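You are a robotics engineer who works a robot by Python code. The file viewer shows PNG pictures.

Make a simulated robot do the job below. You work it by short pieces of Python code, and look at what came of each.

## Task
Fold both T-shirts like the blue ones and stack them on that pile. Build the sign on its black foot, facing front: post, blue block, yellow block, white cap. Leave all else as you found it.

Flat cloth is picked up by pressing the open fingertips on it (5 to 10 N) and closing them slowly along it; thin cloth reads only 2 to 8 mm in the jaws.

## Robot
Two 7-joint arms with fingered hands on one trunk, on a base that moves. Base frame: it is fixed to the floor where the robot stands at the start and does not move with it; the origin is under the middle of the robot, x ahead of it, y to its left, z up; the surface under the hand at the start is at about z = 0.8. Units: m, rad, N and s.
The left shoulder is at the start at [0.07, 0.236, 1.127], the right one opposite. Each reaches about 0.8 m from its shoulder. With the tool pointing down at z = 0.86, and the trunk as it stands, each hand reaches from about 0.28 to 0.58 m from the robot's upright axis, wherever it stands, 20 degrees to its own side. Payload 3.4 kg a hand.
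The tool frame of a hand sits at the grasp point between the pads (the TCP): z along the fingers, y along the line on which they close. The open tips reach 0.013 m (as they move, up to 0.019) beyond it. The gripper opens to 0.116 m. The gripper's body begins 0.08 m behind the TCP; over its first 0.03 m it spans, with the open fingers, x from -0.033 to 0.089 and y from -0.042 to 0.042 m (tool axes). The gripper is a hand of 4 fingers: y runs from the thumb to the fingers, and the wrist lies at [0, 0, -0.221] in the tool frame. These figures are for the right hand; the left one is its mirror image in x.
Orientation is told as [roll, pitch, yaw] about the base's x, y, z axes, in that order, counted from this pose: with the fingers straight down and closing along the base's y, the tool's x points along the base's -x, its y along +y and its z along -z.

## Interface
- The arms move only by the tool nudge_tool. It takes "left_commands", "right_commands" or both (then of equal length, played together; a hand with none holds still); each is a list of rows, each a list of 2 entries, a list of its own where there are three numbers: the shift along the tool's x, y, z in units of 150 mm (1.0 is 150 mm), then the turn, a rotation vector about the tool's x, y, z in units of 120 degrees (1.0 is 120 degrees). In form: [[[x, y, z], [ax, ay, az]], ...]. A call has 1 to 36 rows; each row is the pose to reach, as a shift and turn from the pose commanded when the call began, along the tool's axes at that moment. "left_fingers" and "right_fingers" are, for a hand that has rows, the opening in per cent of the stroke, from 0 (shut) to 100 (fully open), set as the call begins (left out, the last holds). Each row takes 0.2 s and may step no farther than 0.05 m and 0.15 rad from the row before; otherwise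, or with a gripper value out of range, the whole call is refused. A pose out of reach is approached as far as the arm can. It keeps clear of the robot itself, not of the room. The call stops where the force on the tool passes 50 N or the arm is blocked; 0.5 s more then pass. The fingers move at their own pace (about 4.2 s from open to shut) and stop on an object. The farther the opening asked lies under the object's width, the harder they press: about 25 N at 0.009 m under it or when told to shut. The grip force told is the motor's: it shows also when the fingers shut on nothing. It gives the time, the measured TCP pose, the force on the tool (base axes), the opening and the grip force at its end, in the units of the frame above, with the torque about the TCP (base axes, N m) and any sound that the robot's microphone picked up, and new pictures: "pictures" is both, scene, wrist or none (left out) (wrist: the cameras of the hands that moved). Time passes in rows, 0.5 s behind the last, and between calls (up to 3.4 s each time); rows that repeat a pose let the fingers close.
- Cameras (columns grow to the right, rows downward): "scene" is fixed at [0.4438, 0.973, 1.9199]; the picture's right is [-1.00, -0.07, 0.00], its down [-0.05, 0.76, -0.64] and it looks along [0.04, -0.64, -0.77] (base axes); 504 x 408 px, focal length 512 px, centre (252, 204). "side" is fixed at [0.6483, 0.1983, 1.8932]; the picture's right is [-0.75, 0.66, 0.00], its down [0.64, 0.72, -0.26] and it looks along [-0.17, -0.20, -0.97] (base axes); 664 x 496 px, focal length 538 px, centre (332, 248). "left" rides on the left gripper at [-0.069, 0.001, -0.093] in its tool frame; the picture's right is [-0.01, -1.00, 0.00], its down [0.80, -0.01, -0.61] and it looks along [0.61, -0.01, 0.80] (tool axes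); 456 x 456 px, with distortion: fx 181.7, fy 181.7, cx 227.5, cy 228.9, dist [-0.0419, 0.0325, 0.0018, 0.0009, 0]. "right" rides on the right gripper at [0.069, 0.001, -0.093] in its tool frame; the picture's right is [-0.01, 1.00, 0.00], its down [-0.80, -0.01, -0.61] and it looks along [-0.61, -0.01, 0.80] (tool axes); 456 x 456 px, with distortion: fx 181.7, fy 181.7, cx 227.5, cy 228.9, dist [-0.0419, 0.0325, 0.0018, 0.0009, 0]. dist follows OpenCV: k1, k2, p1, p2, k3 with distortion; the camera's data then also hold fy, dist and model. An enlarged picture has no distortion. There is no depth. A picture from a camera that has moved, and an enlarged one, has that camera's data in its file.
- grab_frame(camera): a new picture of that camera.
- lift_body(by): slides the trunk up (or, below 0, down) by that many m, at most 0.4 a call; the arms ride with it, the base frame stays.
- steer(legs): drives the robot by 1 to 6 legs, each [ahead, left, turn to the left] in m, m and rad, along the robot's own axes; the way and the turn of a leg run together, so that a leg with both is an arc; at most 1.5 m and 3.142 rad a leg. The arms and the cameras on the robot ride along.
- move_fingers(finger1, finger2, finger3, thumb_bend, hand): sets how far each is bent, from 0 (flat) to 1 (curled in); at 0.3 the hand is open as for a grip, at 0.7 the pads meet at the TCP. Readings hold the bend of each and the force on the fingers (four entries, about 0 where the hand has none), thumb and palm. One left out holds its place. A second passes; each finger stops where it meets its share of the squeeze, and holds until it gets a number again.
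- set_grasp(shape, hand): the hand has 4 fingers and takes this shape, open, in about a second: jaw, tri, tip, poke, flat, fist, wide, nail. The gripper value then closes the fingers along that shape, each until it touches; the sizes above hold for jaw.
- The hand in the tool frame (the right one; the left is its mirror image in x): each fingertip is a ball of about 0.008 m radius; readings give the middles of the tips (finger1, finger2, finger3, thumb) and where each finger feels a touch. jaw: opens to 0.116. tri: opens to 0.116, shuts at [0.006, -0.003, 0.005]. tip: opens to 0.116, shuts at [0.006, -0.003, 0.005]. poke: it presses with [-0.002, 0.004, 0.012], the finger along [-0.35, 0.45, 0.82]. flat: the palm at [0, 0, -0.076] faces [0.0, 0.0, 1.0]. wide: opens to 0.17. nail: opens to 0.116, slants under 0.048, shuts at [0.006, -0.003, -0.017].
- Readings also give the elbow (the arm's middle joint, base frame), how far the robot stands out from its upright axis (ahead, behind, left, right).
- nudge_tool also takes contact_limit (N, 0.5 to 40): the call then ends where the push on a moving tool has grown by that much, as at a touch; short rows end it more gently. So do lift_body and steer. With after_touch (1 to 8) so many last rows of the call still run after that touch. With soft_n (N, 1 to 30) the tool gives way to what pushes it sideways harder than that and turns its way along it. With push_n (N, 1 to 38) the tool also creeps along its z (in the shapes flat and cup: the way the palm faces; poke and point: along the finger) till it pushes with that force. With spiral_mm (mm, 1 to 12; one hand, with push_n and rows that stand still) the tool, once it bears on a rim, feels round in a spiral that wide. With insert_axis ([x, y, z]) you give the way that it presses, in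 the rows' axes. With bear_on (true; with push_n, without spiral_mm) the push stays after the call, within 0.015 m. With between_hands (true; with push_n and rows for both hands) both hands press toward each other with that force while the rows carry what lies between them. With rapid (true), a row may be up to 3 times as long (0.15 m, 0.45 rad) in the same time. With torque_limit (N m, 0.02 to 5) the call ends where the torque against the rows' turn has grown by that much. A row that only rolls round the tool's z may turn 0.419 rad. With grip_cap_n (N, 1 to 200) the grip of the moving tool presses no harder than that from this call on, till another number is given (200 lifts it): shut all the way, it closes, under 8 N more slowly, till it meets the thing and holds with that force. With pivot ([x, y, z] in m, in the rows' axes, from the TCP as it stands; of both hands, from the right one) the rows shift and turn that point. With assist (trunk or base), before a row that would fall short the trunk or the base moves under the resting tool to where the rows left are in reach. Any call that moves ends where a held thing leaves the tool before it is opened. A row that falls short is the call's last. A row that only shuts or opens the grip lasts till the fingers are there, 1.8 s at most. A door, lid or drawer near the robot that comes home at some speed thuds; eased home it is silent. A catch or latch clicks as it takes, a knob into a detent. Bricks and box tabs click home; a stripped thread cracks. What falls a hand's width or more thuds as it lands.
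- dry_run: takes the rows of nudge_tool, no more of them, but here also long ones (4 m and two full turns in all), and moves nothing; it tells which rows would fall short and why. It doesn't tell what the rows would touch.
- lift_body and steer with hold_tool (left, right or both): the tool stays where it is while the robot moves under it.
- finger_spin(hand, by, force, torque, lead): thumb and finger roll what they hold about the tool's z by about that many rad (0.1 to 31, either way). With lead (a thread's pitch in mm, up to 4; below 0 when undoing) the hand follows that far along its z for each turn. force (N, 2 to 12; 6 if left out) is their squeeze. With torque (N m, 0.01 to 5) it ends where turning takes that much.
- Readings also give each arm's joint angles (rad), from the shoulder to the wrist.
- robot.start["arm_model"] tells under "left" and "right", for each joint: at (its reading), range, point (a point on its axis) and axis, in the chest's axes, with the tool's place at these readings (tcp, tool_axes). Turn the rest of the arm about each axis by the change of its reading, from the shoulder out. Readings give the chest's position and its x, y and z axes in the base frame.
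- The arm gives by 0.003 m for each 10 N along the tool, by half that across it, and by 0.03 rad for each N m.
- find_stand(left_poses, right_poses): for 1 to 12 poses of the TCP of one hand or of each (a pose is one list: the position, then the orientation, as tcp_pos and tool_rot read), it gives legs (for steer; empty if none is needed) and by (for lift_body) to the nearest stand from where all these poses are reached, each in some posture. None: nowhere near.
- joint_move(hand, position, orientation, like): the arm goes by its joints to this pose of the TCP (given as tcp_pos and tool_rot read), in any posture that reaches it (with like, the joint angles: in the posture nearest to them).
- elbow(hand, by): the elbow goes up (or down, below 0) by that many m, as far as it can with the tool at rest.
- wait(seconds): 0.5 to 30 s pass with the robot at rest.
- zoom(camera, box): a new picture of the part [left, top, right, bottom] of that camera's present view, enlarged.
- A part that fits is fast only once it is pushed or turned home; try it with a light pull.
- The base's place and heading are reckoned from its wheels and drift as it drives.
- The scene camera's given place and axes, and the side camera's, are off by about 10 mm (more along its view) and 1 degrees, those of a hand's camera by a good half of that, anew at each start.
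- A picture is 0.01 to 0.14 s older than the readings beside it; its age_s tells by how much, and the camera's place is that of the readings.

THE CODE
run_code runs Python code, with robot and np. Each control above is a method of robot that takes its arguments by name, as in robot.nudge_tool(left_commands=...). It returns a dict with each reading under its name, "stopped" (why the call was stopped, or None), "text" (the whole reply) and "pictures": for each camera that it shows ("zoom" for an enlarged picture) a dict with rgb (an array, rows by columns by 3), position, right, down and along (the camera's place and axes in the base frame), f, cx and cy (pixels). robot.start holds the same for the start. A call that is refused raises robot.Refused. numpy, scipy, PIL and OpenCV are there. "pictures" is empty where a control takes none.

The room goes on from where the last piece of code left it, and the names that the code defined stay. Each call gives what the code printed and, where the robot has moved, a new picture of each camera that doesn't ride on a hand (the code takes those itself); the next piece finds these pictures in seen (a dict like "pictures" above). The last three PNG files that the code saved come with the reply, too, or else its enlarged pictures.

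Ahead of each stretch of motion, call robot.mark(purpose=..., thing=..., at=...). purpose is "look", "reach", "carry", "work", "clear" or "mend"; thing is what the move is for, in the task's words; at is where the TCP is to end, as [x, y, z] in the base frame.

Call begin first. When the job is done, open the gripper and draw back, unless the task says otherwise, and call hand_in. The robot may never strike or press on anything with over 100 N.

Request:
begin()

```text
The code runs in /workdir/runs/start0.
time_s: 0.0
left_tcp_pos: [0.4175, 0.3029, 1.0441]
left_tool_rot: [-0.002, 0.003, -0.002]
left_wrist_force: [0.0, 0.0, 0.0]
left_wrist_torque: [0.0, 0.0, 0.0]
left_finger_gap: 0.1159
left_grip_force: 0.1
left_shape: jaw
left_bend: [0.3, 0.3, 0.3, 0.3]
left_finger forces: [0.1, 0.0, 0.0, 0.0, 0.0, 0.0]
left_fingertips: [[-0.0193, 0.066, 0.0053], [0.0193, 0.0662, 0.0049], [0.0197, -0.0663, 0.0044], [-0.0188, -0.0659, 0.0048]]
left_joint angles: [2.421, 1.152, -2.112, 1.923, -1.185, 1.7, -0.867]
left_elbow: [0.169, 0.476, 1.217]
right_tcp_pos: [0.4687, -0.0679, 0.9757]
right_tool_rot: [-0.002, 0.002, 0.002]
right_wrist_force: [0.0, 0.0, 0.0]
right_wrist_torque: [0.0, 0.0, 0.0]
right_finger_gap: 0.1159
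right_grip_force: 0.0
right_shape: jaw
right_bend: [0.3, 0.3, 0.3, 0.3]
right_finger forces: [0.2, 0.1, 0.1, 0.0, 0.0, 0.1]
right_fingertips: [[0.0194, 0.0655, 0.0048], [-0.0191, 0.0659, 0.005], [-0.0196, -0.0661, 0.0051], [0.0198, -0.0666, 0.0048]]
right_joint angles: [1.669, 0.473, -1.473, 1.641, 1.667, -1.707, -0.394]
right_elbow: [0.325, -0.335, 1.155]
trunk travel left (down, up): [-0.633, 0.307]
robot x, y, heading: [0.0013, 0.0007, 0.001]
stands out: [0.52, 0.26, 0.55, 0.4]
chest position: [0.0031, 0.001, 1.1267]
chest axes: [[1.0, 0.0, -0.0027], [0.0, 1.0, -0.0009], [0.0027, 0.0009, 1.0]]
at 0 s; pictures: scene, side
```

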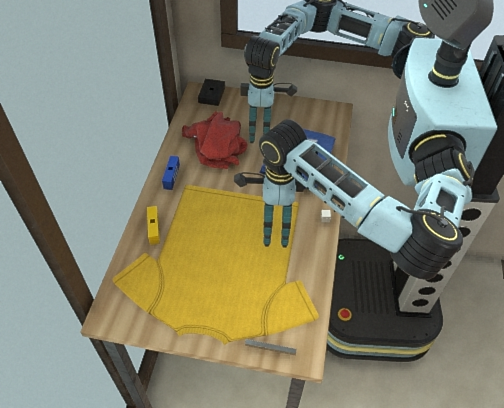

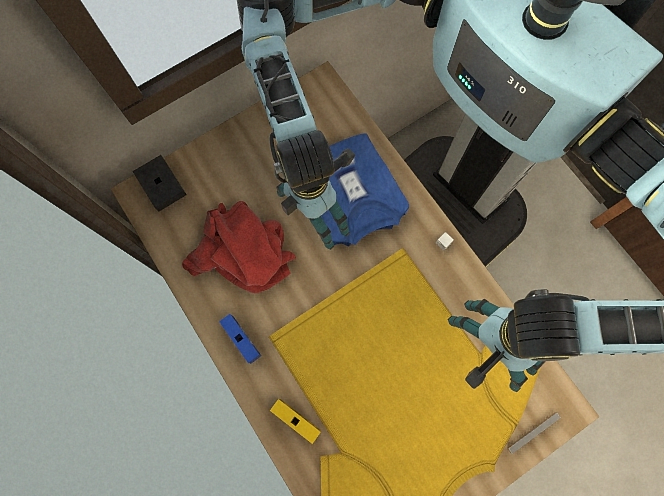

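```python
from PIL import Image
import cv2, json
print(robot.start.keys())
print(json.dumps(robot.start['arm_model'], default=str))
def save(p,name,scale=1):
    im=Image.fromarray(p['rgb'])
    if scale!=1: im=im.resize((int(im.width*scale),int(im.height*scale)),Image.LANCZOS)
    im.save(name)
def info(p): return {k:(np.round(v,4).tolist() if k!='model' else v) for k,v in p.items() if k!='rgb'}
z1=robot.zoom(camera='side',box=[300,110,440,260])['pictures']['zoom']
print(z1['rgb'].shape,info(z1))
save(z1,'a.png')
l=robot.grab_frame(camera='left')['pictures']['left']; r=robot.grab_frame(camera='right')['pictures']['right']
save(l,'l.png',2); save(r,'r.png',2)
print(info(l),info(r))
```

```text
dict_keys(['stopped', 'text', 'time_s', 'left_tcp_pos', 'left_tool_rot', 'left_wrist_force', 'left_wrist_torque', 'left_finger_gap', 'left_grip_force', 'left_shape', 'left_bend', 'left_finger forces', 'left_fingertips', 'left_joint angles', 'left_elbow', 'right_tcp_pos', 'right_tool_rot', 'right_wrist_force', 'right_wrist_torque', 'right_finger_gap', 'right_grip_force', 'right_shape', 'right_bend', 'right_finger forces', 'right_fingertips', 'right_joint angles', 'right_elbow', 'trunk travel left (down, up)', 'robot x, y, heading', 'stands out', 'chest position', 'chest axes', 'pictures', 'arm_model'])
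{"left": {"at": [2.4206, 1.15209, -2.11115, 1.92318, -1.18508, 1.69943, -0.86743], "range": [[-1.15192, 2.96706], [-0.40143, 2.56563], [-2.56563, 2.56563], [0.03491, 2.51327], [-2.86234, 2.86234], [-2.00713, 2.00713], [-3.00197, 3.00197]], "point": [[0.0669, 0.1682, 0.0004], [0.0669, 0.2351, 0.0005], [0.0889, 0.3101, 0.0257], [0.166, 0.4749, 0.0916], [0.2555, 0.4336, 0.1149], [0.4113, 0.301, 0.1417], [0.4114, 0.301, 0.0867]], "axis": [[0.0, -1.0, -0.0009], [-0.7529, -0.0006, 0.6581], [-0.2676, -0.9134, -0.3069], [0.3363, 0.2099, -0.918], [-0.7551, 0.6427, -0.1297], [0.648, 0.7616, 0.0017], [-0.0022, -0.0004, 1.0]], "slides": [false, false, false, false, false, false, false], "tcp": [0.4118, 0.3011, -0.0797], "tool_axes": [[-1.0, 0.0016, -0.0022], [0.0016, 1.0, 0.0004], [0.0022, 0.0004, -1.0]]}, "right": {"at": [1.66819, 0.47281, -1.47236, 1.64131, 1.66749, -1.70728, -0.39375], "range": [[-1.15192, 2.96706], [-0.40143, 2.56563], [-2.56563, 2.56563], [0.03491, 2.51327], [-2.86234, 2.86234], [-2.00713, 2.00713], [-3.00197, 3.00197]], "point": [[0.0669, -0.1702, 0.0001], [0.0669, -0.2371, 0.0001], [0.1396, -0.2744, 0.0073], [0.3219, -0.3363, 0.0284], [0.3848, -0.2586, 0.0446], [0.4627, -0.0696, 0.0729], [0.4629, -0.0696, 0.0179]], "axis": [[0.0, -1.0, -0.0009], [0.0999, 0.0009, -0.995], [0.8858, -0.4555, 0.0886], [-0.144, -0.0883, 0.9856], [0.3776, 0.9158, 0.1372], [0.9243, -0.3816, 0.0029], [0.0032, 0.0, -1.0]], "slides": [false, false, false, false, false, false, false], "tcp": [0.4634, -0.0696, -0.1485], "tool_axes": [[-1.0, -0.0023, -0.0032], [-0.0023, 1.0, 0.0], [0.0032, 0.0, -1.0]]}}
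(496, 664, 3) {'position': [0.6483, 0.1983, 1.8932], 'right': [-0.7507, 0.6607, 0.0], 'down': [0.6376, 0.7245, -0.2617], 'along': [-0.1729, -0.1965, -0.9651], 'f': 1777.2, 'cx': 206.3, 'cy': 456.3, 'age_s': 0.095}
{'position': [0.4862, 0.3039, 1.1355], 'right': [0.0069, -1.0, 0.0015], 'down': [-0.7928, -0.0046, 0.6094], 'along': [-0.6094, -0.0055, -0.7928], 'f': 181.7, 'cx': 227.5, 'cy': 228.9, 'fy': 181.7, 'dist': [-0.0419, 0.0325, 0.0018, 0.0009, 0.0], 'model': 'radial', 'age_s': 0.085} {'position': [0.4005, -0.0671, 1.0681], 'right': [0.0071, 1.0, -0.0019], 'down': [0.7962, -0.0045, 0.605], 'along': [0.605, -0.0058, -0.7962], 'f': 181.7, 'cx': 227.5, 'cy': 228.9, 'fy': 181.7, 'dist': [-0.0419, 0.0325, 0.0018, 0.0009, 0.0], 'model': 'radial', 'age_s': 0.082}
at 0 s; pictures: a.png, l.png, r.png
```

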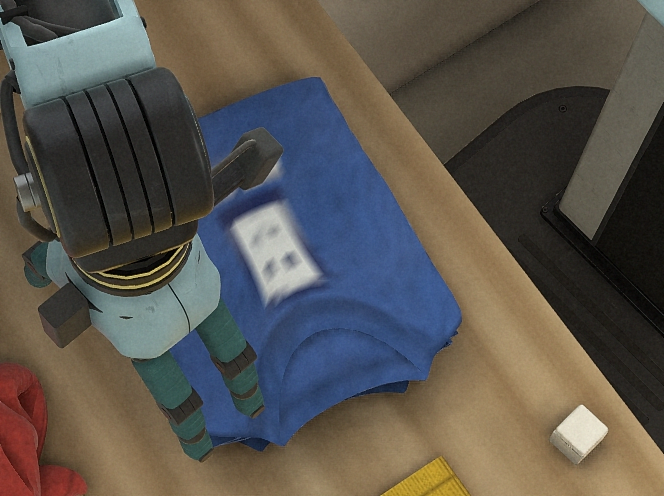

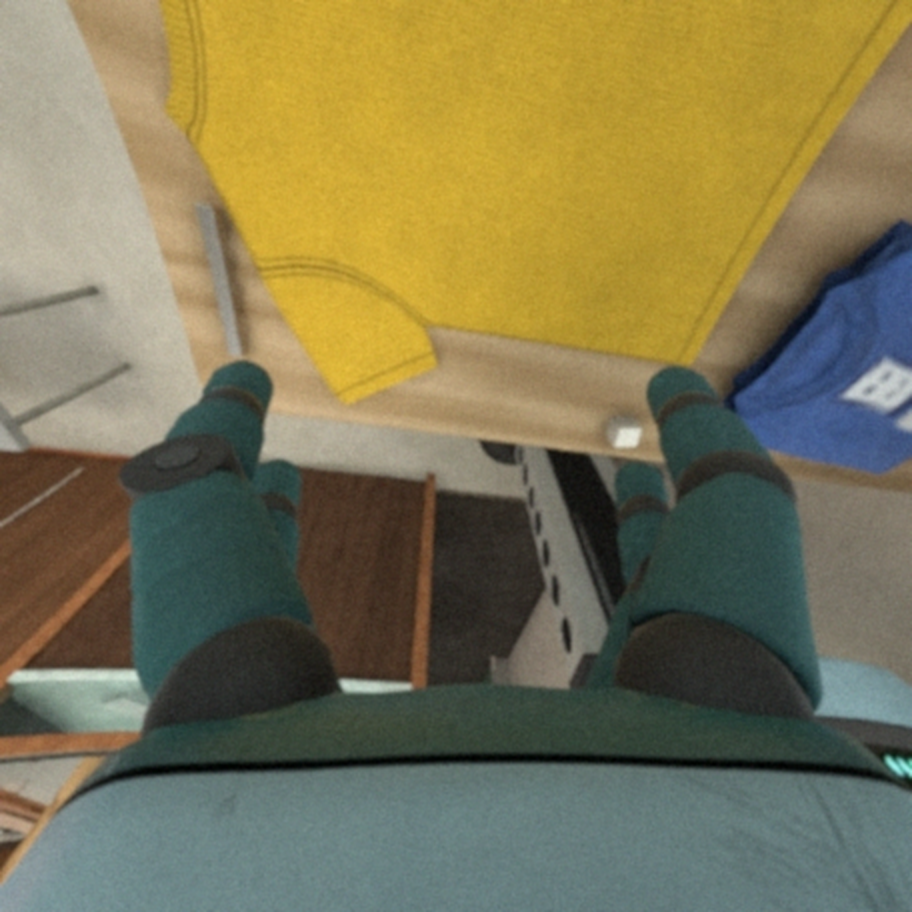

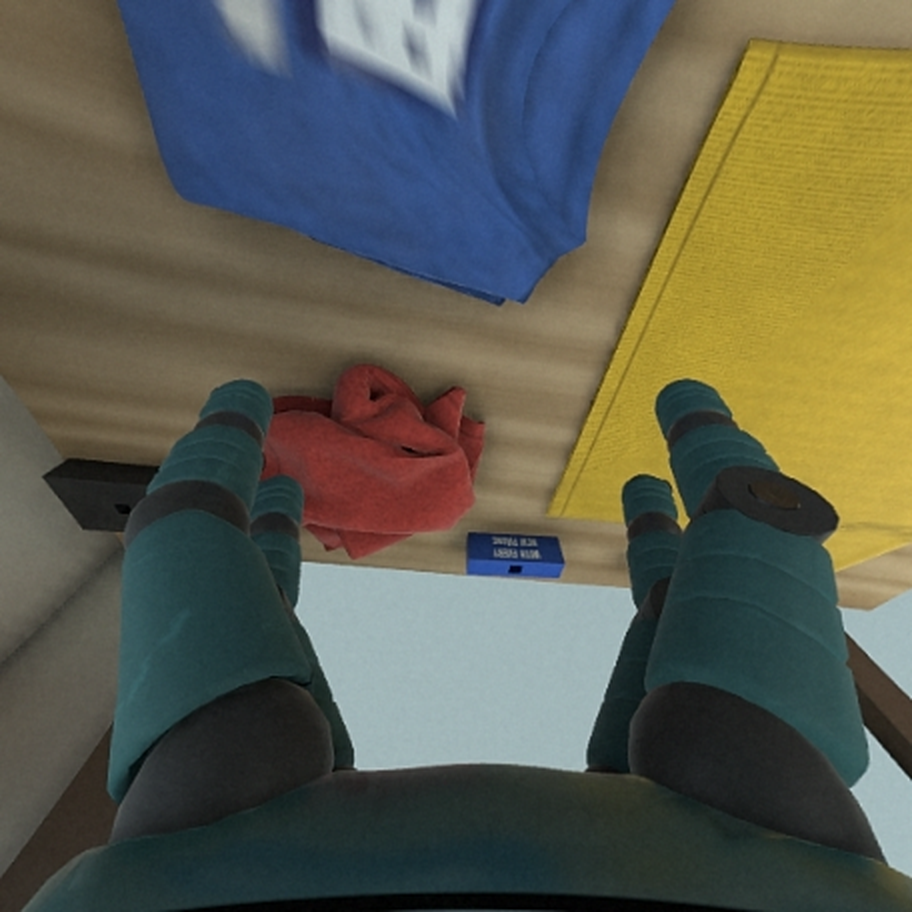

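```python
from scipy.spatial.transform import Rotation as Rot, Slerp
def proj(p,X):
    X=np.asarray(X,float); d=X-np.array(p['position'])
    x=d@np.array(p['right']); y=d@np.array(p['down']); z=d@np.array(p['along'])
    z=np.where(z<1e-3,np.nan,z)
    x=x/z;y=y/z
    if 'dist' in p and p['dist'] is not None:
        k1,k2,p1,p2,k3=p['dist']; r2=x*x+y*y; c=1+k1*r2+k2*r2**2+k3*r2**3
        x,y=x*c+2*p1*x*y+p2*(r2+2*x*x), y*c+p1*(r2+2*y*y)+2*p2*x*y
    return np.stack([p['cx']+p['f']*x,p['cy']+p.get('fy',p['f'])*y],-1)
def ray(p,u,v):
    if 'dist' in p and p['dist'] is not None:
        K=np.array([[p['f'],0,p['cx']],[0,p.get('fy',p['f']),p['cy']],[0,0,1.]])
        x,y=cv2.undistortPoints(np.array([[[u,v]]],float),K,np.array(p['dist'],float))[0,0]
    else: x=(u-p['cx'])/p['f']; y=(v-p['cy'])/p['f']
    d=x*np.array(p['right'])+y*np.array(p['down'])+np.array(p['along'])
    return np.array(p['position']),d/np.linalg.norm(d)
def hit(p,u,v,z=0.8):
    o,d=ray(p,u,v); return o+d*(z-o[2])/d[2]
def tri(obs):
    A=np.zeros((3,3));b=np.zeros(3)
    for p,u,v in obs:
        o,d=ray(p,u,v);M=np.eye(3)-np.outer(d,d);A+=M;b+=M@o
    X=np.linalg.solve(A,b)
    return X,[np.round(proj(p,X)-[u,v],1) for p,u,v in obs]
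def zoom(cam,box): return robot.zoom(camera=cam,box=list(box))['pictures']['zoom']
def ortho(ps,xr=(0.2,0.95),yr=(-0.55,0.75),z=0.8,res=0.001,grid=0.05,name=None):
    # picture: up = +x, left = +y
    xs=np.arange(xr[1],xr[0],-res); ys=np.arange(yr[1],yr[0],-res)
    X,Y=np.meshgrid(xs,ys,indexing='ij'); P=np.stack([X,Y,np.full_like(X,z)],-1)
    out=np.zeros(X.shape+(3,),np.uint8)
    for p in (ps if isinstance(ps,list) else [ps]):
        uv=np.nan_to_num(proj(p,P),nan=-10).astype(np.float32); h,w=p['rgb'].shape[:2]
        m=(uv[...,0]>=0)&(uv[...,0]<=w-1)&(uv[...,1]>=0)&(uv[...,1]<=h-1)
        im=cv2.remap(np.ascontiguousarray(p['rgb']),uv[...,0],uv[...,1],cv2.INTER_LINEAR); out[m]=im[m]
    raw=out.copy()
    if grid:
        ov=out.copy()
        for gx in np.arange(np.ceil(xr[0]/grid)*grid,xr[1],grid):
            i=int(round((xr[1]-gx)/res)); cv2.line(ov,(0,i),(ov.shape[1],i),(255,255,255),1)
        for gy in np.arange(np.ceil(yr[0]/grid)*grid,yr[1],grid):
            j=int(round((yr[1]-gy)/res)); cv2.line(ov,(j,0),(j,ov.shape[0]),(255,255,255),1)
        out=cv2.addWeighted(ov,0.3,out,0.7,0)
        for gx in np.arange(np.ceil(xr[0]/grid)*grid,xr[1],grid):
            i=int(round((xr[1]-gx)/res)); cv2.putText(out,'%.2f'%gx,(2,i-2),0,0.4,(0,255,255),1,cv2.LINE_AA)
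        for gy in np.arange(np.ceil(yr[0]/grid)*grid,yr[1],grid):
            j=int(round((yr[1]-gy)/res)); cv2.putText(out,'%.2f'%gy,(j-16,12),0,0.38,(0,255,255),1,cv2.LINE_AA)
    if name: Image.fromarray(out).save(name)
    return raw
def tiles(cam,box,nx,ny):
    L,T,Rr,B=box; ps=[]
    for i in range(nx):
        for j in range(ny):
            ps.append(zoom(cam,[max(L,L+(Rr-L)*i/nx-2),max(T,T+(B-T)*j/ny-2),min(Rr,L+(Rr-L)*(i+1)/nx+2),min(B,T+(B-T)*(j+1)/ny+2)]))
    return ps
S0=tiles('side',[90,40,620,496],2,2); C0=tiles('scene',[60,60,380,400],2,2)
ortho(S0,name='a.png'); ortho(C0,name='b.png')
```

```text
at 0 s; pictures: a.png, b.png
```

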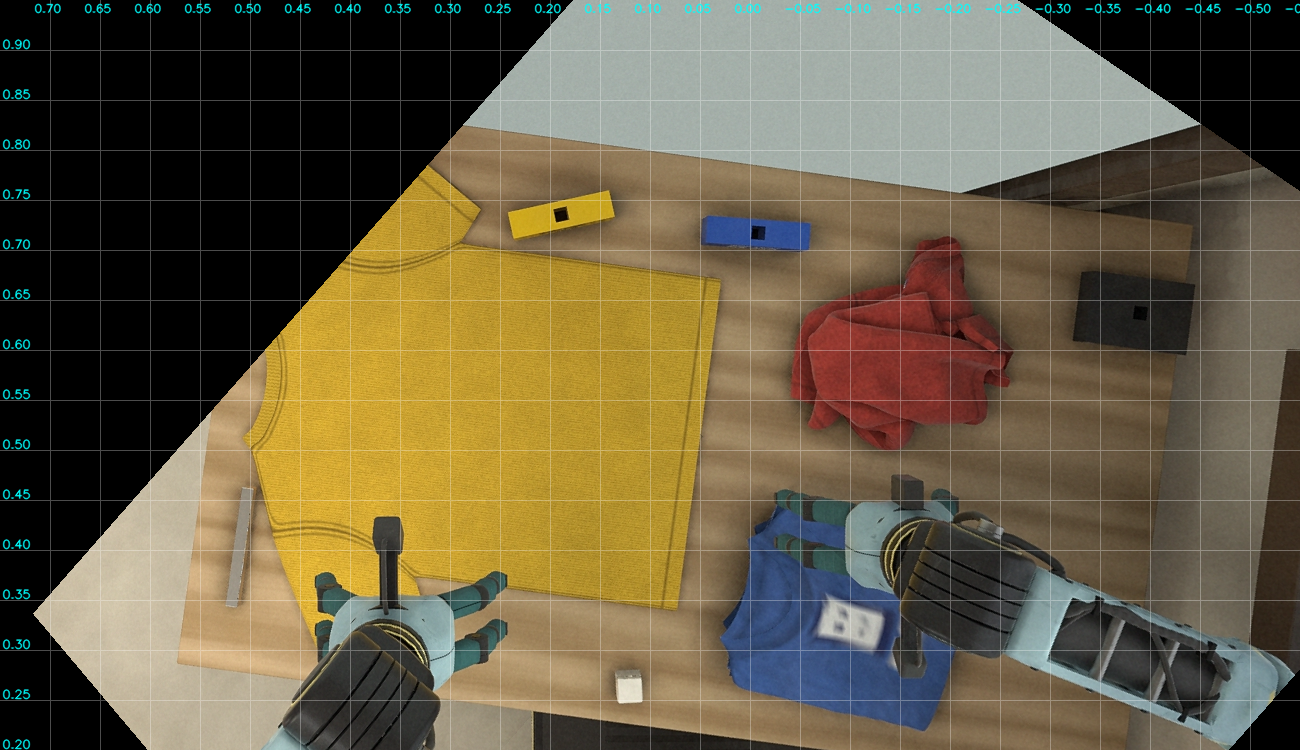

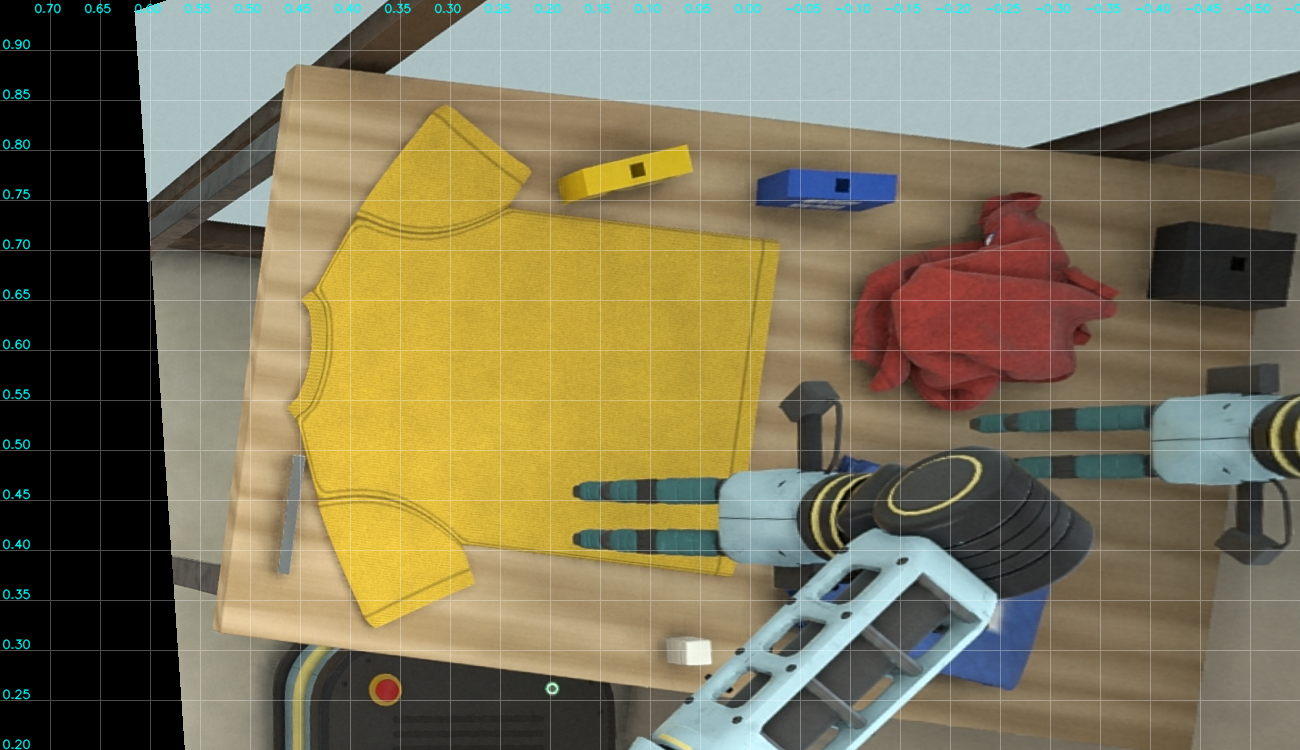

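```python
def mosaic(ims,name,cols=2):
    h=max(i.shape[0] for i in ims); w=max(i.shape[1] for i in ims)
    rows=(len(ims)+cols-1)//cols
    out=np.zeros((rows*h,cols*w,3),np.uint8)
    for k,i in enumerate(ims): out[(k//cols)*h:(k//cols)*h+i.shape[0],(k%cols)*w:(k%cols)*w+i.shape[1]]=i
    Image.fromarray(out).save(name)
zs=[zoom('side',b) for b in ([105,140,225,230],[185,295,305,385],[240,380,360,470],[480,385,600,475])]
mosaic([z['rgb'] for z in zs],'a.png')
zc=[zoom('scene',b) for b in ([170,60,255,128],[130,140,215,208],[110,190,195,258],[230,310,315,378])]
mosaic([z['rgb'] for z in zc],'b.png')
zr=[zoom('right',b) for b in ([218,240,298,300],[10,215,100,280])]+[zoom('left',[285,190,345,245]),zoom('left',[70,90,160,190])]
mosaic([z['rgb'] for z in zr],'c.png')
print([z['rgb'].shape for z in zs+zc+zr])
```

```text
[(496, 664, 3), (496, 664, 3), (496, 664, 3), (496, 664, 3), (408, 504, 3), (408, 504, 3), (408, 504, 3), (408, 504, 3), (456, 456, 3), (456, 456, 3), (456, 456, 3), (456, 456, 3)]
at 0 s; pictures: a.png, b.png, c.png
```

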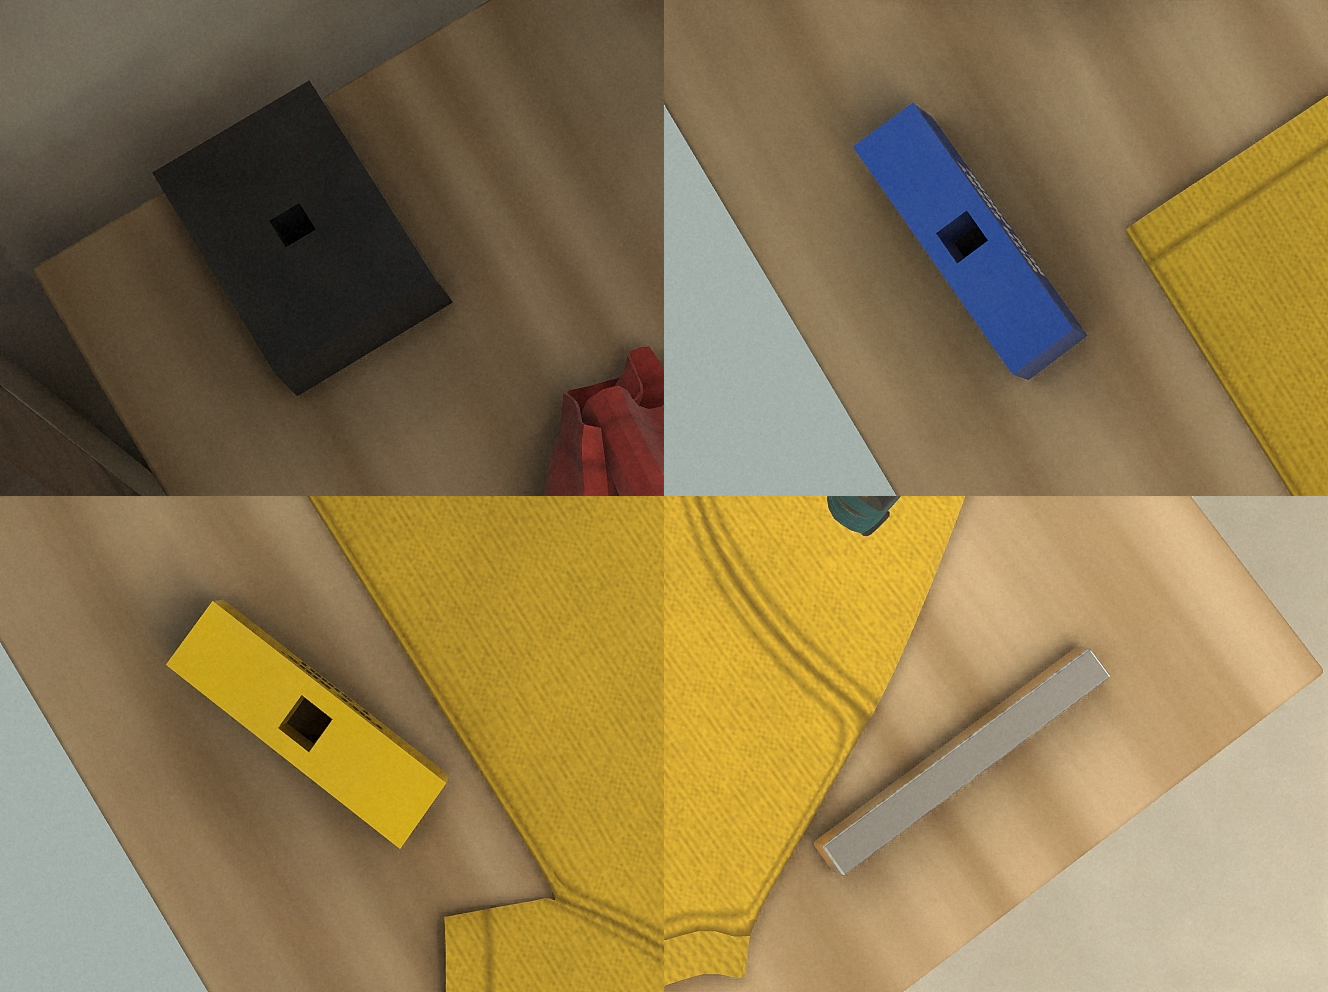

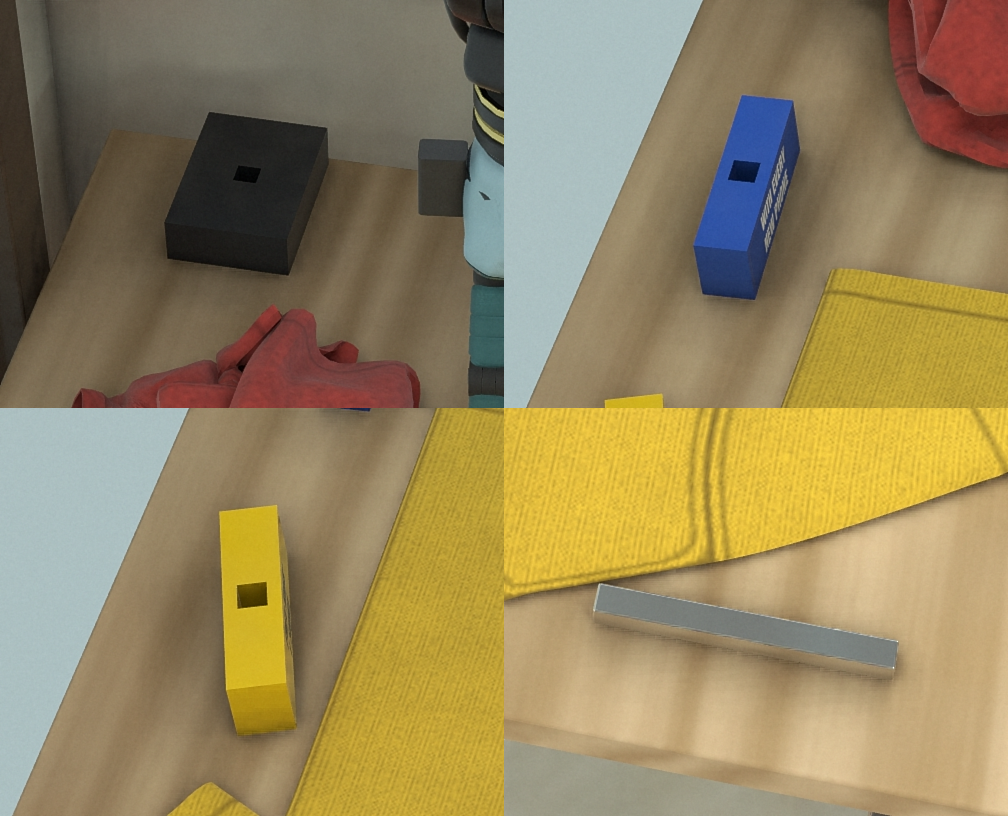

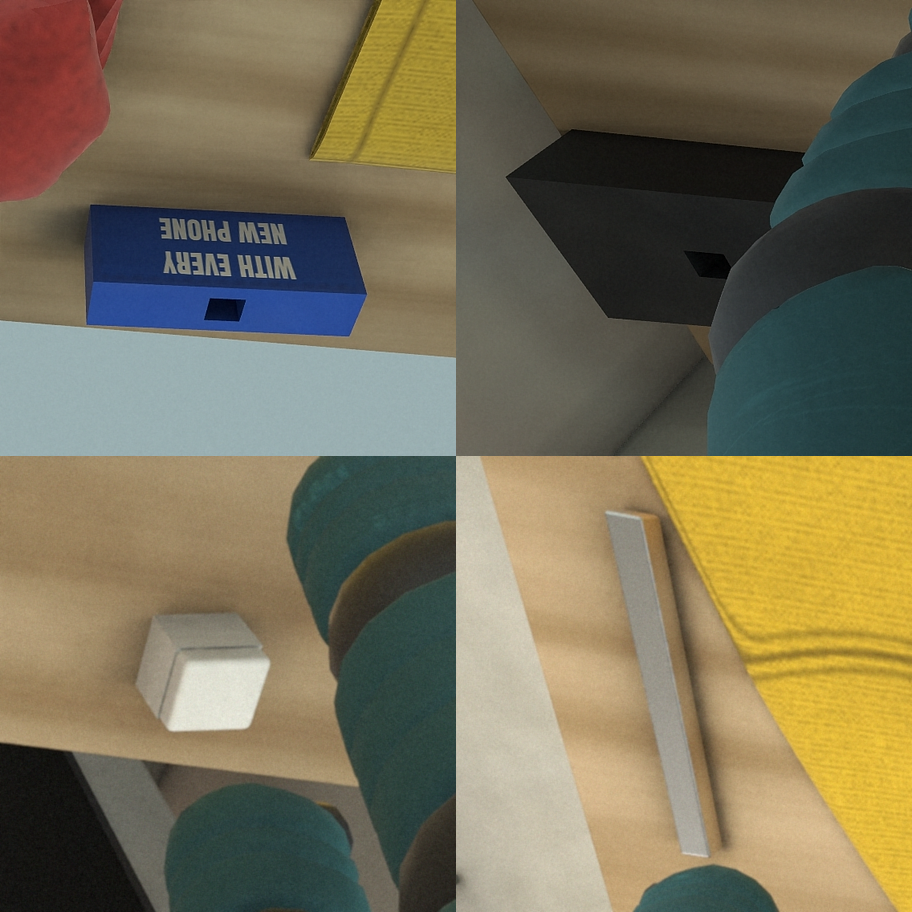

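```python
R0=np.diag([-1.,1,-1])
def Rof(rpy): return Rot.from_euler('xyz',rpy).as_matrix()@R0
def rpyof(R): return Rot.from_matrix(R@R0.T).as_euler('xyz')
st=robot.start
tipsW={h:[np.array(st[h+'_tcp_pos'])+Rof(st[h+'_tool_rot'])@np.array(t) for t in st[h+'_fingertips']] for h in ('left','right')}
print(tipsW)
zt=[zoom('side',[430,285,560,405]),zoom('side',[265,170,375,260]),zoom('scene',[245,205,330,273]),zoom('scene',[220,95,305,163])]
ims=[]
for z in zt:
    im=z['rgb'].copy()
    for h in tipsW:
        for k,t in enumerate(tipsW[h]):
            u,v=proj(z,t); cv2.circle(im,(int(u),int(v)),3,(255,0,0),-1); cv2.putText(im,h[0]+str(k),(int(u)+4,int(v)),0,0.5,(255,0,0),1)
    ims.append(im)
mosaic(ims,'a.png')
zq=[zoom('side',[385,215,495,297]),zoom('scene',[275,180,360,248]),zoom('scene',[255,265,340,333]),zoom('scene',[270,340,355,408])]
mosaic([z['rgb'] for z in zq],'b.png')
zq2=[zoom('left',[130,140,230,220]),zoom('left',[300,140,390,220]),zoom('right',[340,0,420,70]),zoom('right',[380,250,456,326])]
mosaic([z['rgb'] for z in zq2],'c.png')
```

```text
{'left': [array([0.43691556, 0.36885057, 1.03861014]), array([0.39831741, 0.36912857, 1.03912553]), array([0.39765471, 0.23663089, 1.03989173]), array([0.43615405, 0.23695309, 1.03937543])], 'right': [array([ 0.44915924, -0.00244868,  0.97080782]), array([ 0.48765788, -0.00197208,  0.97053002]), array([ 0.48842221, -0.13397076,  0.97069302]), array([ 0.44902396, -0.13454895,  0.97107282])]}
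at 0 s; pictures: a.png, b.png, c.png
```

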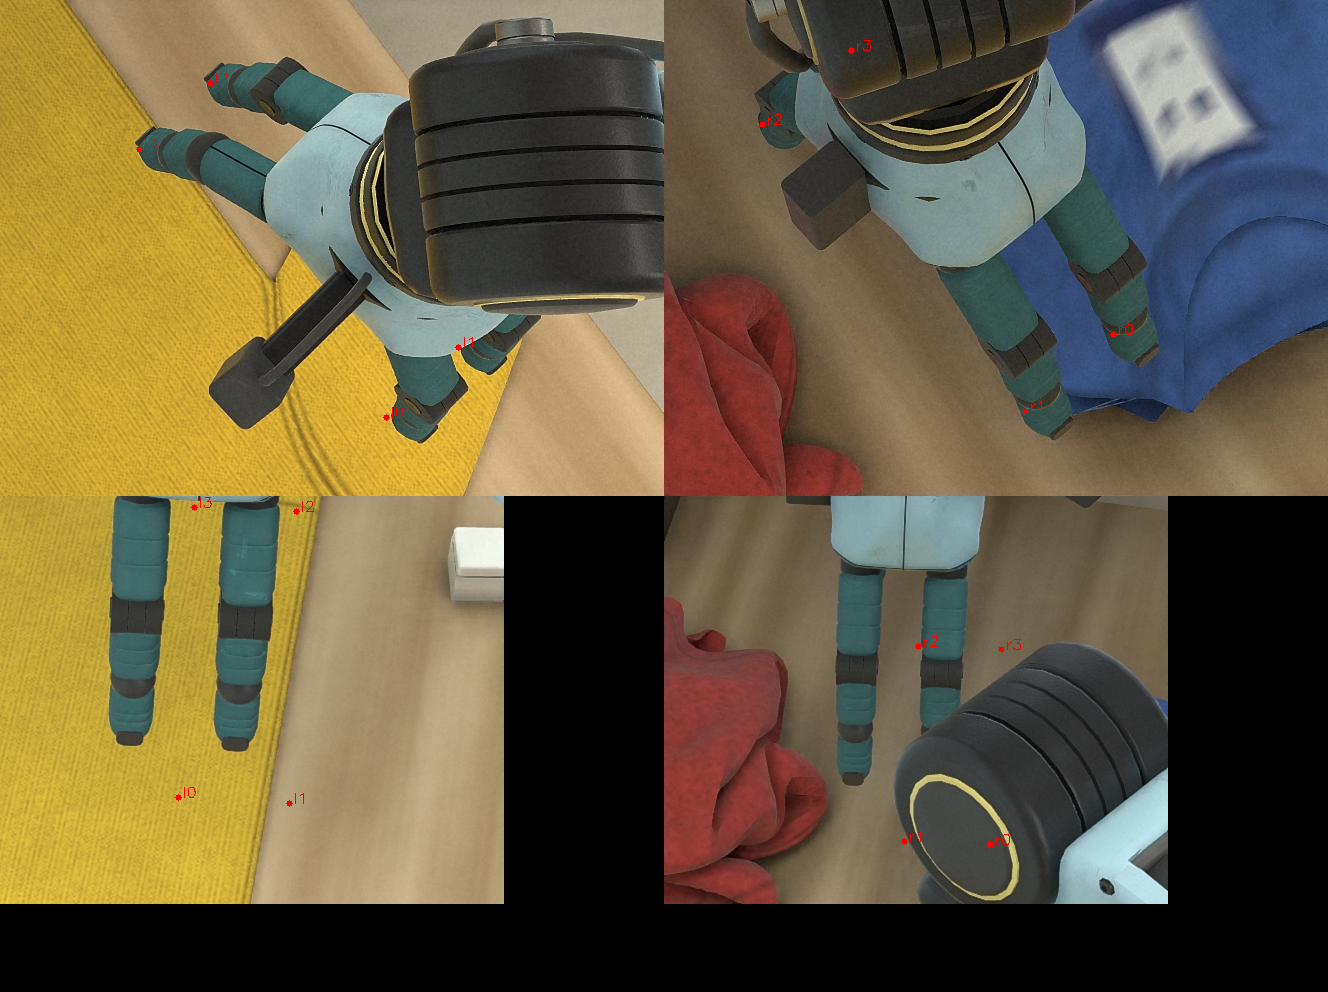

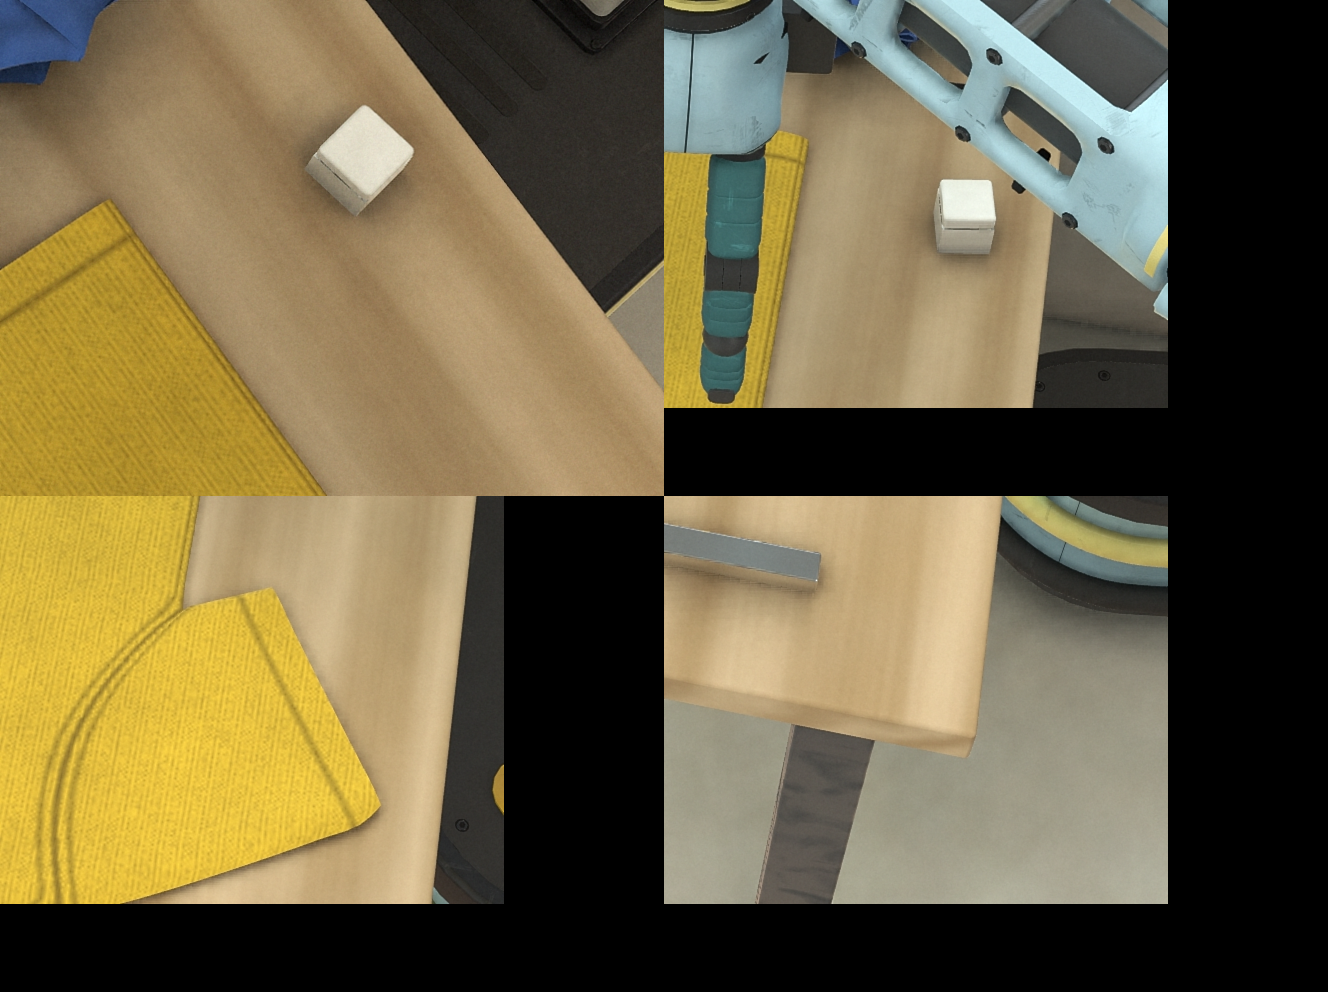

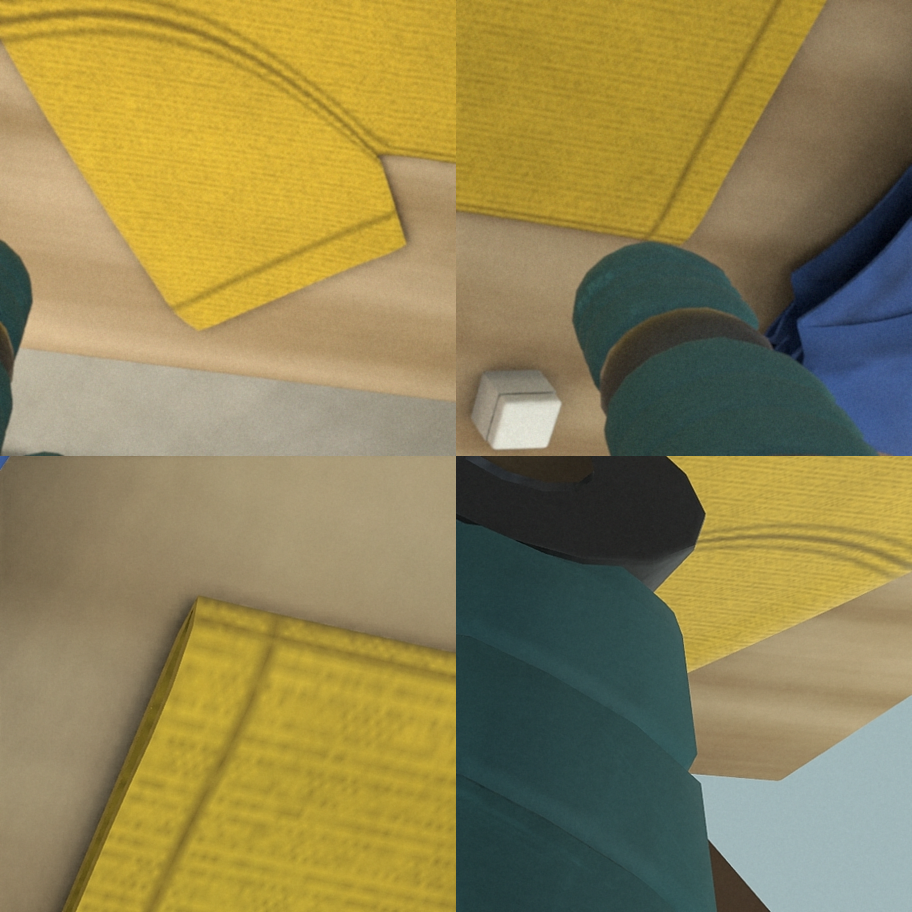

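```python
from scipy.optimize import least_squares
for z in zs+zt[:2]+zq[:1]+S0: z['cam']='side'
for z in zc+zt[2:]+zq[1:]+C0: z['cam']='scene'
for z in zr[:2]+zq2[2:]+[r]: z['cam']='right'
for z in zr[2:]+zq2[:2]+[l]: z['cam']='left'
OBS={
'f_fr':[(zs[0],153,172),(zc[0],209,113),(zr[1],152,318)],
'f_nr':[(zs[0],309,81),(zc[0],327,128),(zr[1],50,177)],
'f_nlb':[(zs[0],452,302),(zc[0],289,274)],
'f_flb':[(zs[0],297,395),(zc[0],168,258)],
'f_hole':[(zs[0],292.5,225),(zc[0],247,174),(zr[1],253,264)],
't_fr':[(zs[0],35,270),(zc[0],112,130)],
'b_fr':[(zs[1],190,147),(zc[1],238,96),(zr[0],87,324)],
'b_nr':[(zs[1],249,102),(zc[1],289,101),(zr[0],94,281)],
'b_fl':[(zs[1],349,373),(zc[1],190,245),(zr[0],349,335)],
'b_nlb':[(zs[1],422,336),(zc[1],251,299),(zr[0],345,217)],
'b_hole':[(zs[1],298,237),(zc[1],240,171),(zr[0],225,310)],
'hem_f':[(zs[1],462,229),(zc[1],328,269),(zr[0],311,159)],
'hem_n':[(zq[0],108,200),(zq[1],144,138),(zq2[2],198,141)],
'y_fr':[(zs[2],166,168),(zc[2],219,103)],'y_nr':[(zs[2],213,105),(zc[2],277,97)],
'y_fl':[(zs[2],400,353),(zc[2],226,281)],'y_nl':[(zs[2],446,287),(zc[2],287,275)],'y_hole':[(zs[2],306,227),(zc[2],252,187)],
'p_fr':[(zs[3],158,353),(zc[3],95,176),(zr[3],185,61)],'p_fl':[(zs[3],179,379),(zc[3],91,203),(zr[3],150,56)],
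'p_nr':[(zs[3],426,153),(zc[3],394,233),(zr[3],252,401)],'p_nl':[(zs[3],446,180),(zc[3],391,260),(zr[3],226,397)],
'cap':[(zq[0],365,151),(zq[1],303,200),(zr[2],216,234)],
'pit_n':[(zt[0],275,280),(zq[2],185,112),(zq2[0],382,155)],
'sl_n1':[(zq[2],273,91),(zq2[0],406,244)],'sl_n2':[(zq[2],381,308),(zq2[0],199,331)],
't_nl':[(zs[3],659,175),(zq[3],311,241)],
}
KN=[(tipsW['left'][0],zt[2],131,224,3),(tipsW['left'][1],zt[2],237,229,3),(tipsW['right'][1],zt[3],190,264,3),
    (tipsW['left'][2],zt[0],229,86,4),(tipsW['left'][3],zt[0],158,152,4),(tipsW['left'][0],zt[0],412,422,4),(tipsW['right'][0],zt[1],468,341,4),(tipsW['right'][1],zt[1],382,416,4)]
CAMS=['side','scene','left','right']
def corr(p,c):
    # c: dp(3), rotvec(3) in the camera's own axes
    A=np.array([p['right'],p['down'],p['along']],float).T
    q=dict(p); q['position']=np.array(p['position'])+A@c[:3]; B=A@Rot.from_rotvec(c[3:]).as_matrix()
    q['right'],q['down'],q['along']=B[:,0],B[:,1],B[:,2]; return q
def bundle(OBS,KN,extra=None):
    names=list(OBS)
    X0=np.array([tri(OBS[n])[0] for n in names])
    sig={'side':[.01,.01,.02]+[.017]*3,'scene':[.01,.01,.02]+[.017]*3,'left':[.004,.004,.006]+[.009]*3,'right':[.004,.004,.006]+[.009]*3}
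    def res(v):
        C={c:v[6*i:6*i+6] for i,c in enumerate(CAMS)}; X=v[24:].reshape(-1,3); o=[]
        for c in CAMS: o+=list(C[c]/sig[c])
        for n,x in zip(names,X):
            for p,u,w in OBS[n]: o+=list((proj(corr(p,C[p['cam']]),x)-[u,w])/1.5)
        for x,p,u,w,s in KN: o+=list((proj(corr(p,C[p['cam']]),x)-[u,w])/s)
        if extra: o+=extra(dict(zip(names,X)))
        return np.array(o)
    s=least_squares(res,np.r_[np.zeros(24),X0.ravel()],loss='soft_l1',x_scale=0.01)
    return {c:s.x[6*i:6*i+6] for i,c in enumerate(CAMS)},dict(zip(names,s.x[24:].reshape(-1,3))),s
def ex(P):
    zz=[P[n][2] for n in ('f_nlb','f_flb','t_fr','b_nlb','t_nl')]
    return list((np.array(zz)-np.mean(zz))/0.001)
CAL,PT,s=bundle(OBS,KN,ex)
for c in CAL: print(c,np.round(CAL[c],4))
for n in PT: print(n,np.round(PT[n],4),[np.round(proj(corr(p,CAL[p['cam']]),PT[n])-[u,w],1).tolist() for p,u,w in OBS[n]])
for x,p,u,w,_ in KN: print(np.round(proj(corr(p,CAL[p['cam']]),x)-[u,w],1))
```

```text
side [ 0.0031 -0.0037  0.0065 -0.0025 -0.0096  0.0078]
scene [-0.0037 -0.0008 -0.0024 -0.0261  0.0198  0.0019]
left [-0.0028  0.0012 -0.0046  0.002   0.0131 -0.0021]
right [-0.0031 -0.0026  0.0011  0.0011  0.0052 -0.001 ]
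f_fr [ 0.6672 -0.4359  0.8253] [[-0.0, 1.0], [0.2, -0.8], [-0.3, -0.3]]
f_nr [ 0.5987 -0.4263  0.8255] [[0.0, 0.0], [-0.0, -0.0], [-0.0, -0.0]]
f_nlb [ 0.6123 -0.3283  0.8   ] [[-0.0, -0.5], [-0.4, 0.8]]
f_flb [ 0.681  -0.3381  0.7997] [[0.0, -0.0], [-0.0, -0.1]]
f_hole [ 0.6397 -0.3826  0.8251] [[-0.3, -0.5], [0.5, 0.2], [0.4, 0.2]]
t_fr [ 0.727  -0.4489  0.7996] [[0.1, 0.2], [0.1, -0.4]]
b_fr [ 0.7279 -0.0585  0.835 ] [[-0.2, 0.0], [0.1, -0.3], [0.3, -0.2]]
b_nr [ 0.7022 -0.0566  0.8353] [[0.2, 0.7], [0.4, -0.5], [-0.3, -0.1]]
b_fl [0.7355 0.0402 0.8349] [[-0.3, -0.1], [0.2, 0.1], [0.2, -0.0]]
b_nlb [0.7103 0.0423 0.7996] [[0.3, -0.6], [-0.5, 0.4], [-0.0, 0.4]]
b_hole [ 0.7191 -0.0081  0.8355] [[-0.3, -0.1], [0.1, 0.0], [0.2, -0.1]]
hem_f [0.675  0.0232 0.8025] [[0.3, 0.2], [0.3, 0.2], [-0.4, 0.3]]
hem_n [0.3483 0.0695 0.8046] [[0.5, -0.0], [-1.0, -0.1], [-0.1, -0.1]]
y_fr [0.7606 0.1357 0.8357] [[-0.1, 0.2], [0.3, -0.0]]
y_nr [0.7352 0.1305 0.8356] [[0.0, -0.1], [-0.1, 0.0]]
y_fl [0.7398 0.2333 0.8362] [[0.1, -0.1], [-0.2, 0.0]]
y_nl [0.7144 0.2278 0.8352] [[0.3, -0.3], [-0.6, 0.1]]
y_hole [0.7374 0.1819 0.8358] [[-0.1, 0.2], [0.3, -0.0]]
p_fr [0.472  0.485  0.8116] [[0.0, -1.8], [-0.3, 0.4], [-0.5, -0.3]]
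p_fl [0.473  0.4958 0.8115] [[0.1, -0.3], [-0.7, 0.1], [-0.0, 0.2]]
p_nr [0.3564 0.5015 0.8133] [[0.3, 0.9], [0.2, -0.3], [0.8, -0.1]]
p_nl [0.3577 0.5121 0.8126] [[0.2, 0.4], [-0.2, -0.1], [0.5, 0.2]]
cap [0.2769 0.1175 0.8244] [[-0.0, 0.3], [0.3, 0.4], [0.3, 0.1]]
pit_n [0.381  0.3275 0.8015] [[-2.1, -0.1], [0.3, -0.1], [-1.1, 0.5]]
sl_n1 [0.3445 0.3175 0.8054] [[-0.3, 0.2], [0.1, 0.3]]
sl_n2 [0.3012 0.4141 0.8049] [[0.8, -0.4], [-0.4, -1.0]]
t_nl [0.2979 0.5637 0.7998] [[-0.4, 0.5], [0.6, -0.1]]
[-2.2 -0.8]
[ 1.7 -0.1]
[-2.4  4.1]
[ 1.8 -0.9]
[1.8 0.8]
[-0.3 -0.2]
[ 0.6 -3.5]
[-1.6 -0.6]
at 0 s; pictures: none, as the robot has not moved
```

```python
def fix(p,cam): 
    q=corr(p,CAL[cam]); q['cam']=cam; q['raw']=p; return q
def Z(cam,box): return fix(zoom(cam,box),cam)
def G(cam): return fix(robot.grab_frame(camera=cam)['pictures'][cam],cam)
ortho([fix(p,'side') for p in S0],name='a.png',z=0.804,xr=(0.15,0.9),yr=(-0.55,0.65)); ortho([fix(p,'scene') for p in C0],name='b.png',z=0.804,xr=(0.15,0.9),yr=(-0.55,0.65))
zz=[Z('side',[170,190,310,300]),Z('scene',[170,100,260,175]),Z('right',[120,160,260,300]),Z('left',[346,100,456,250])]
mosaic([z['rgb'] for z in zz],'c.png')
```

```text
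at 0 s; pictures: a.png, b.png, c.png
```

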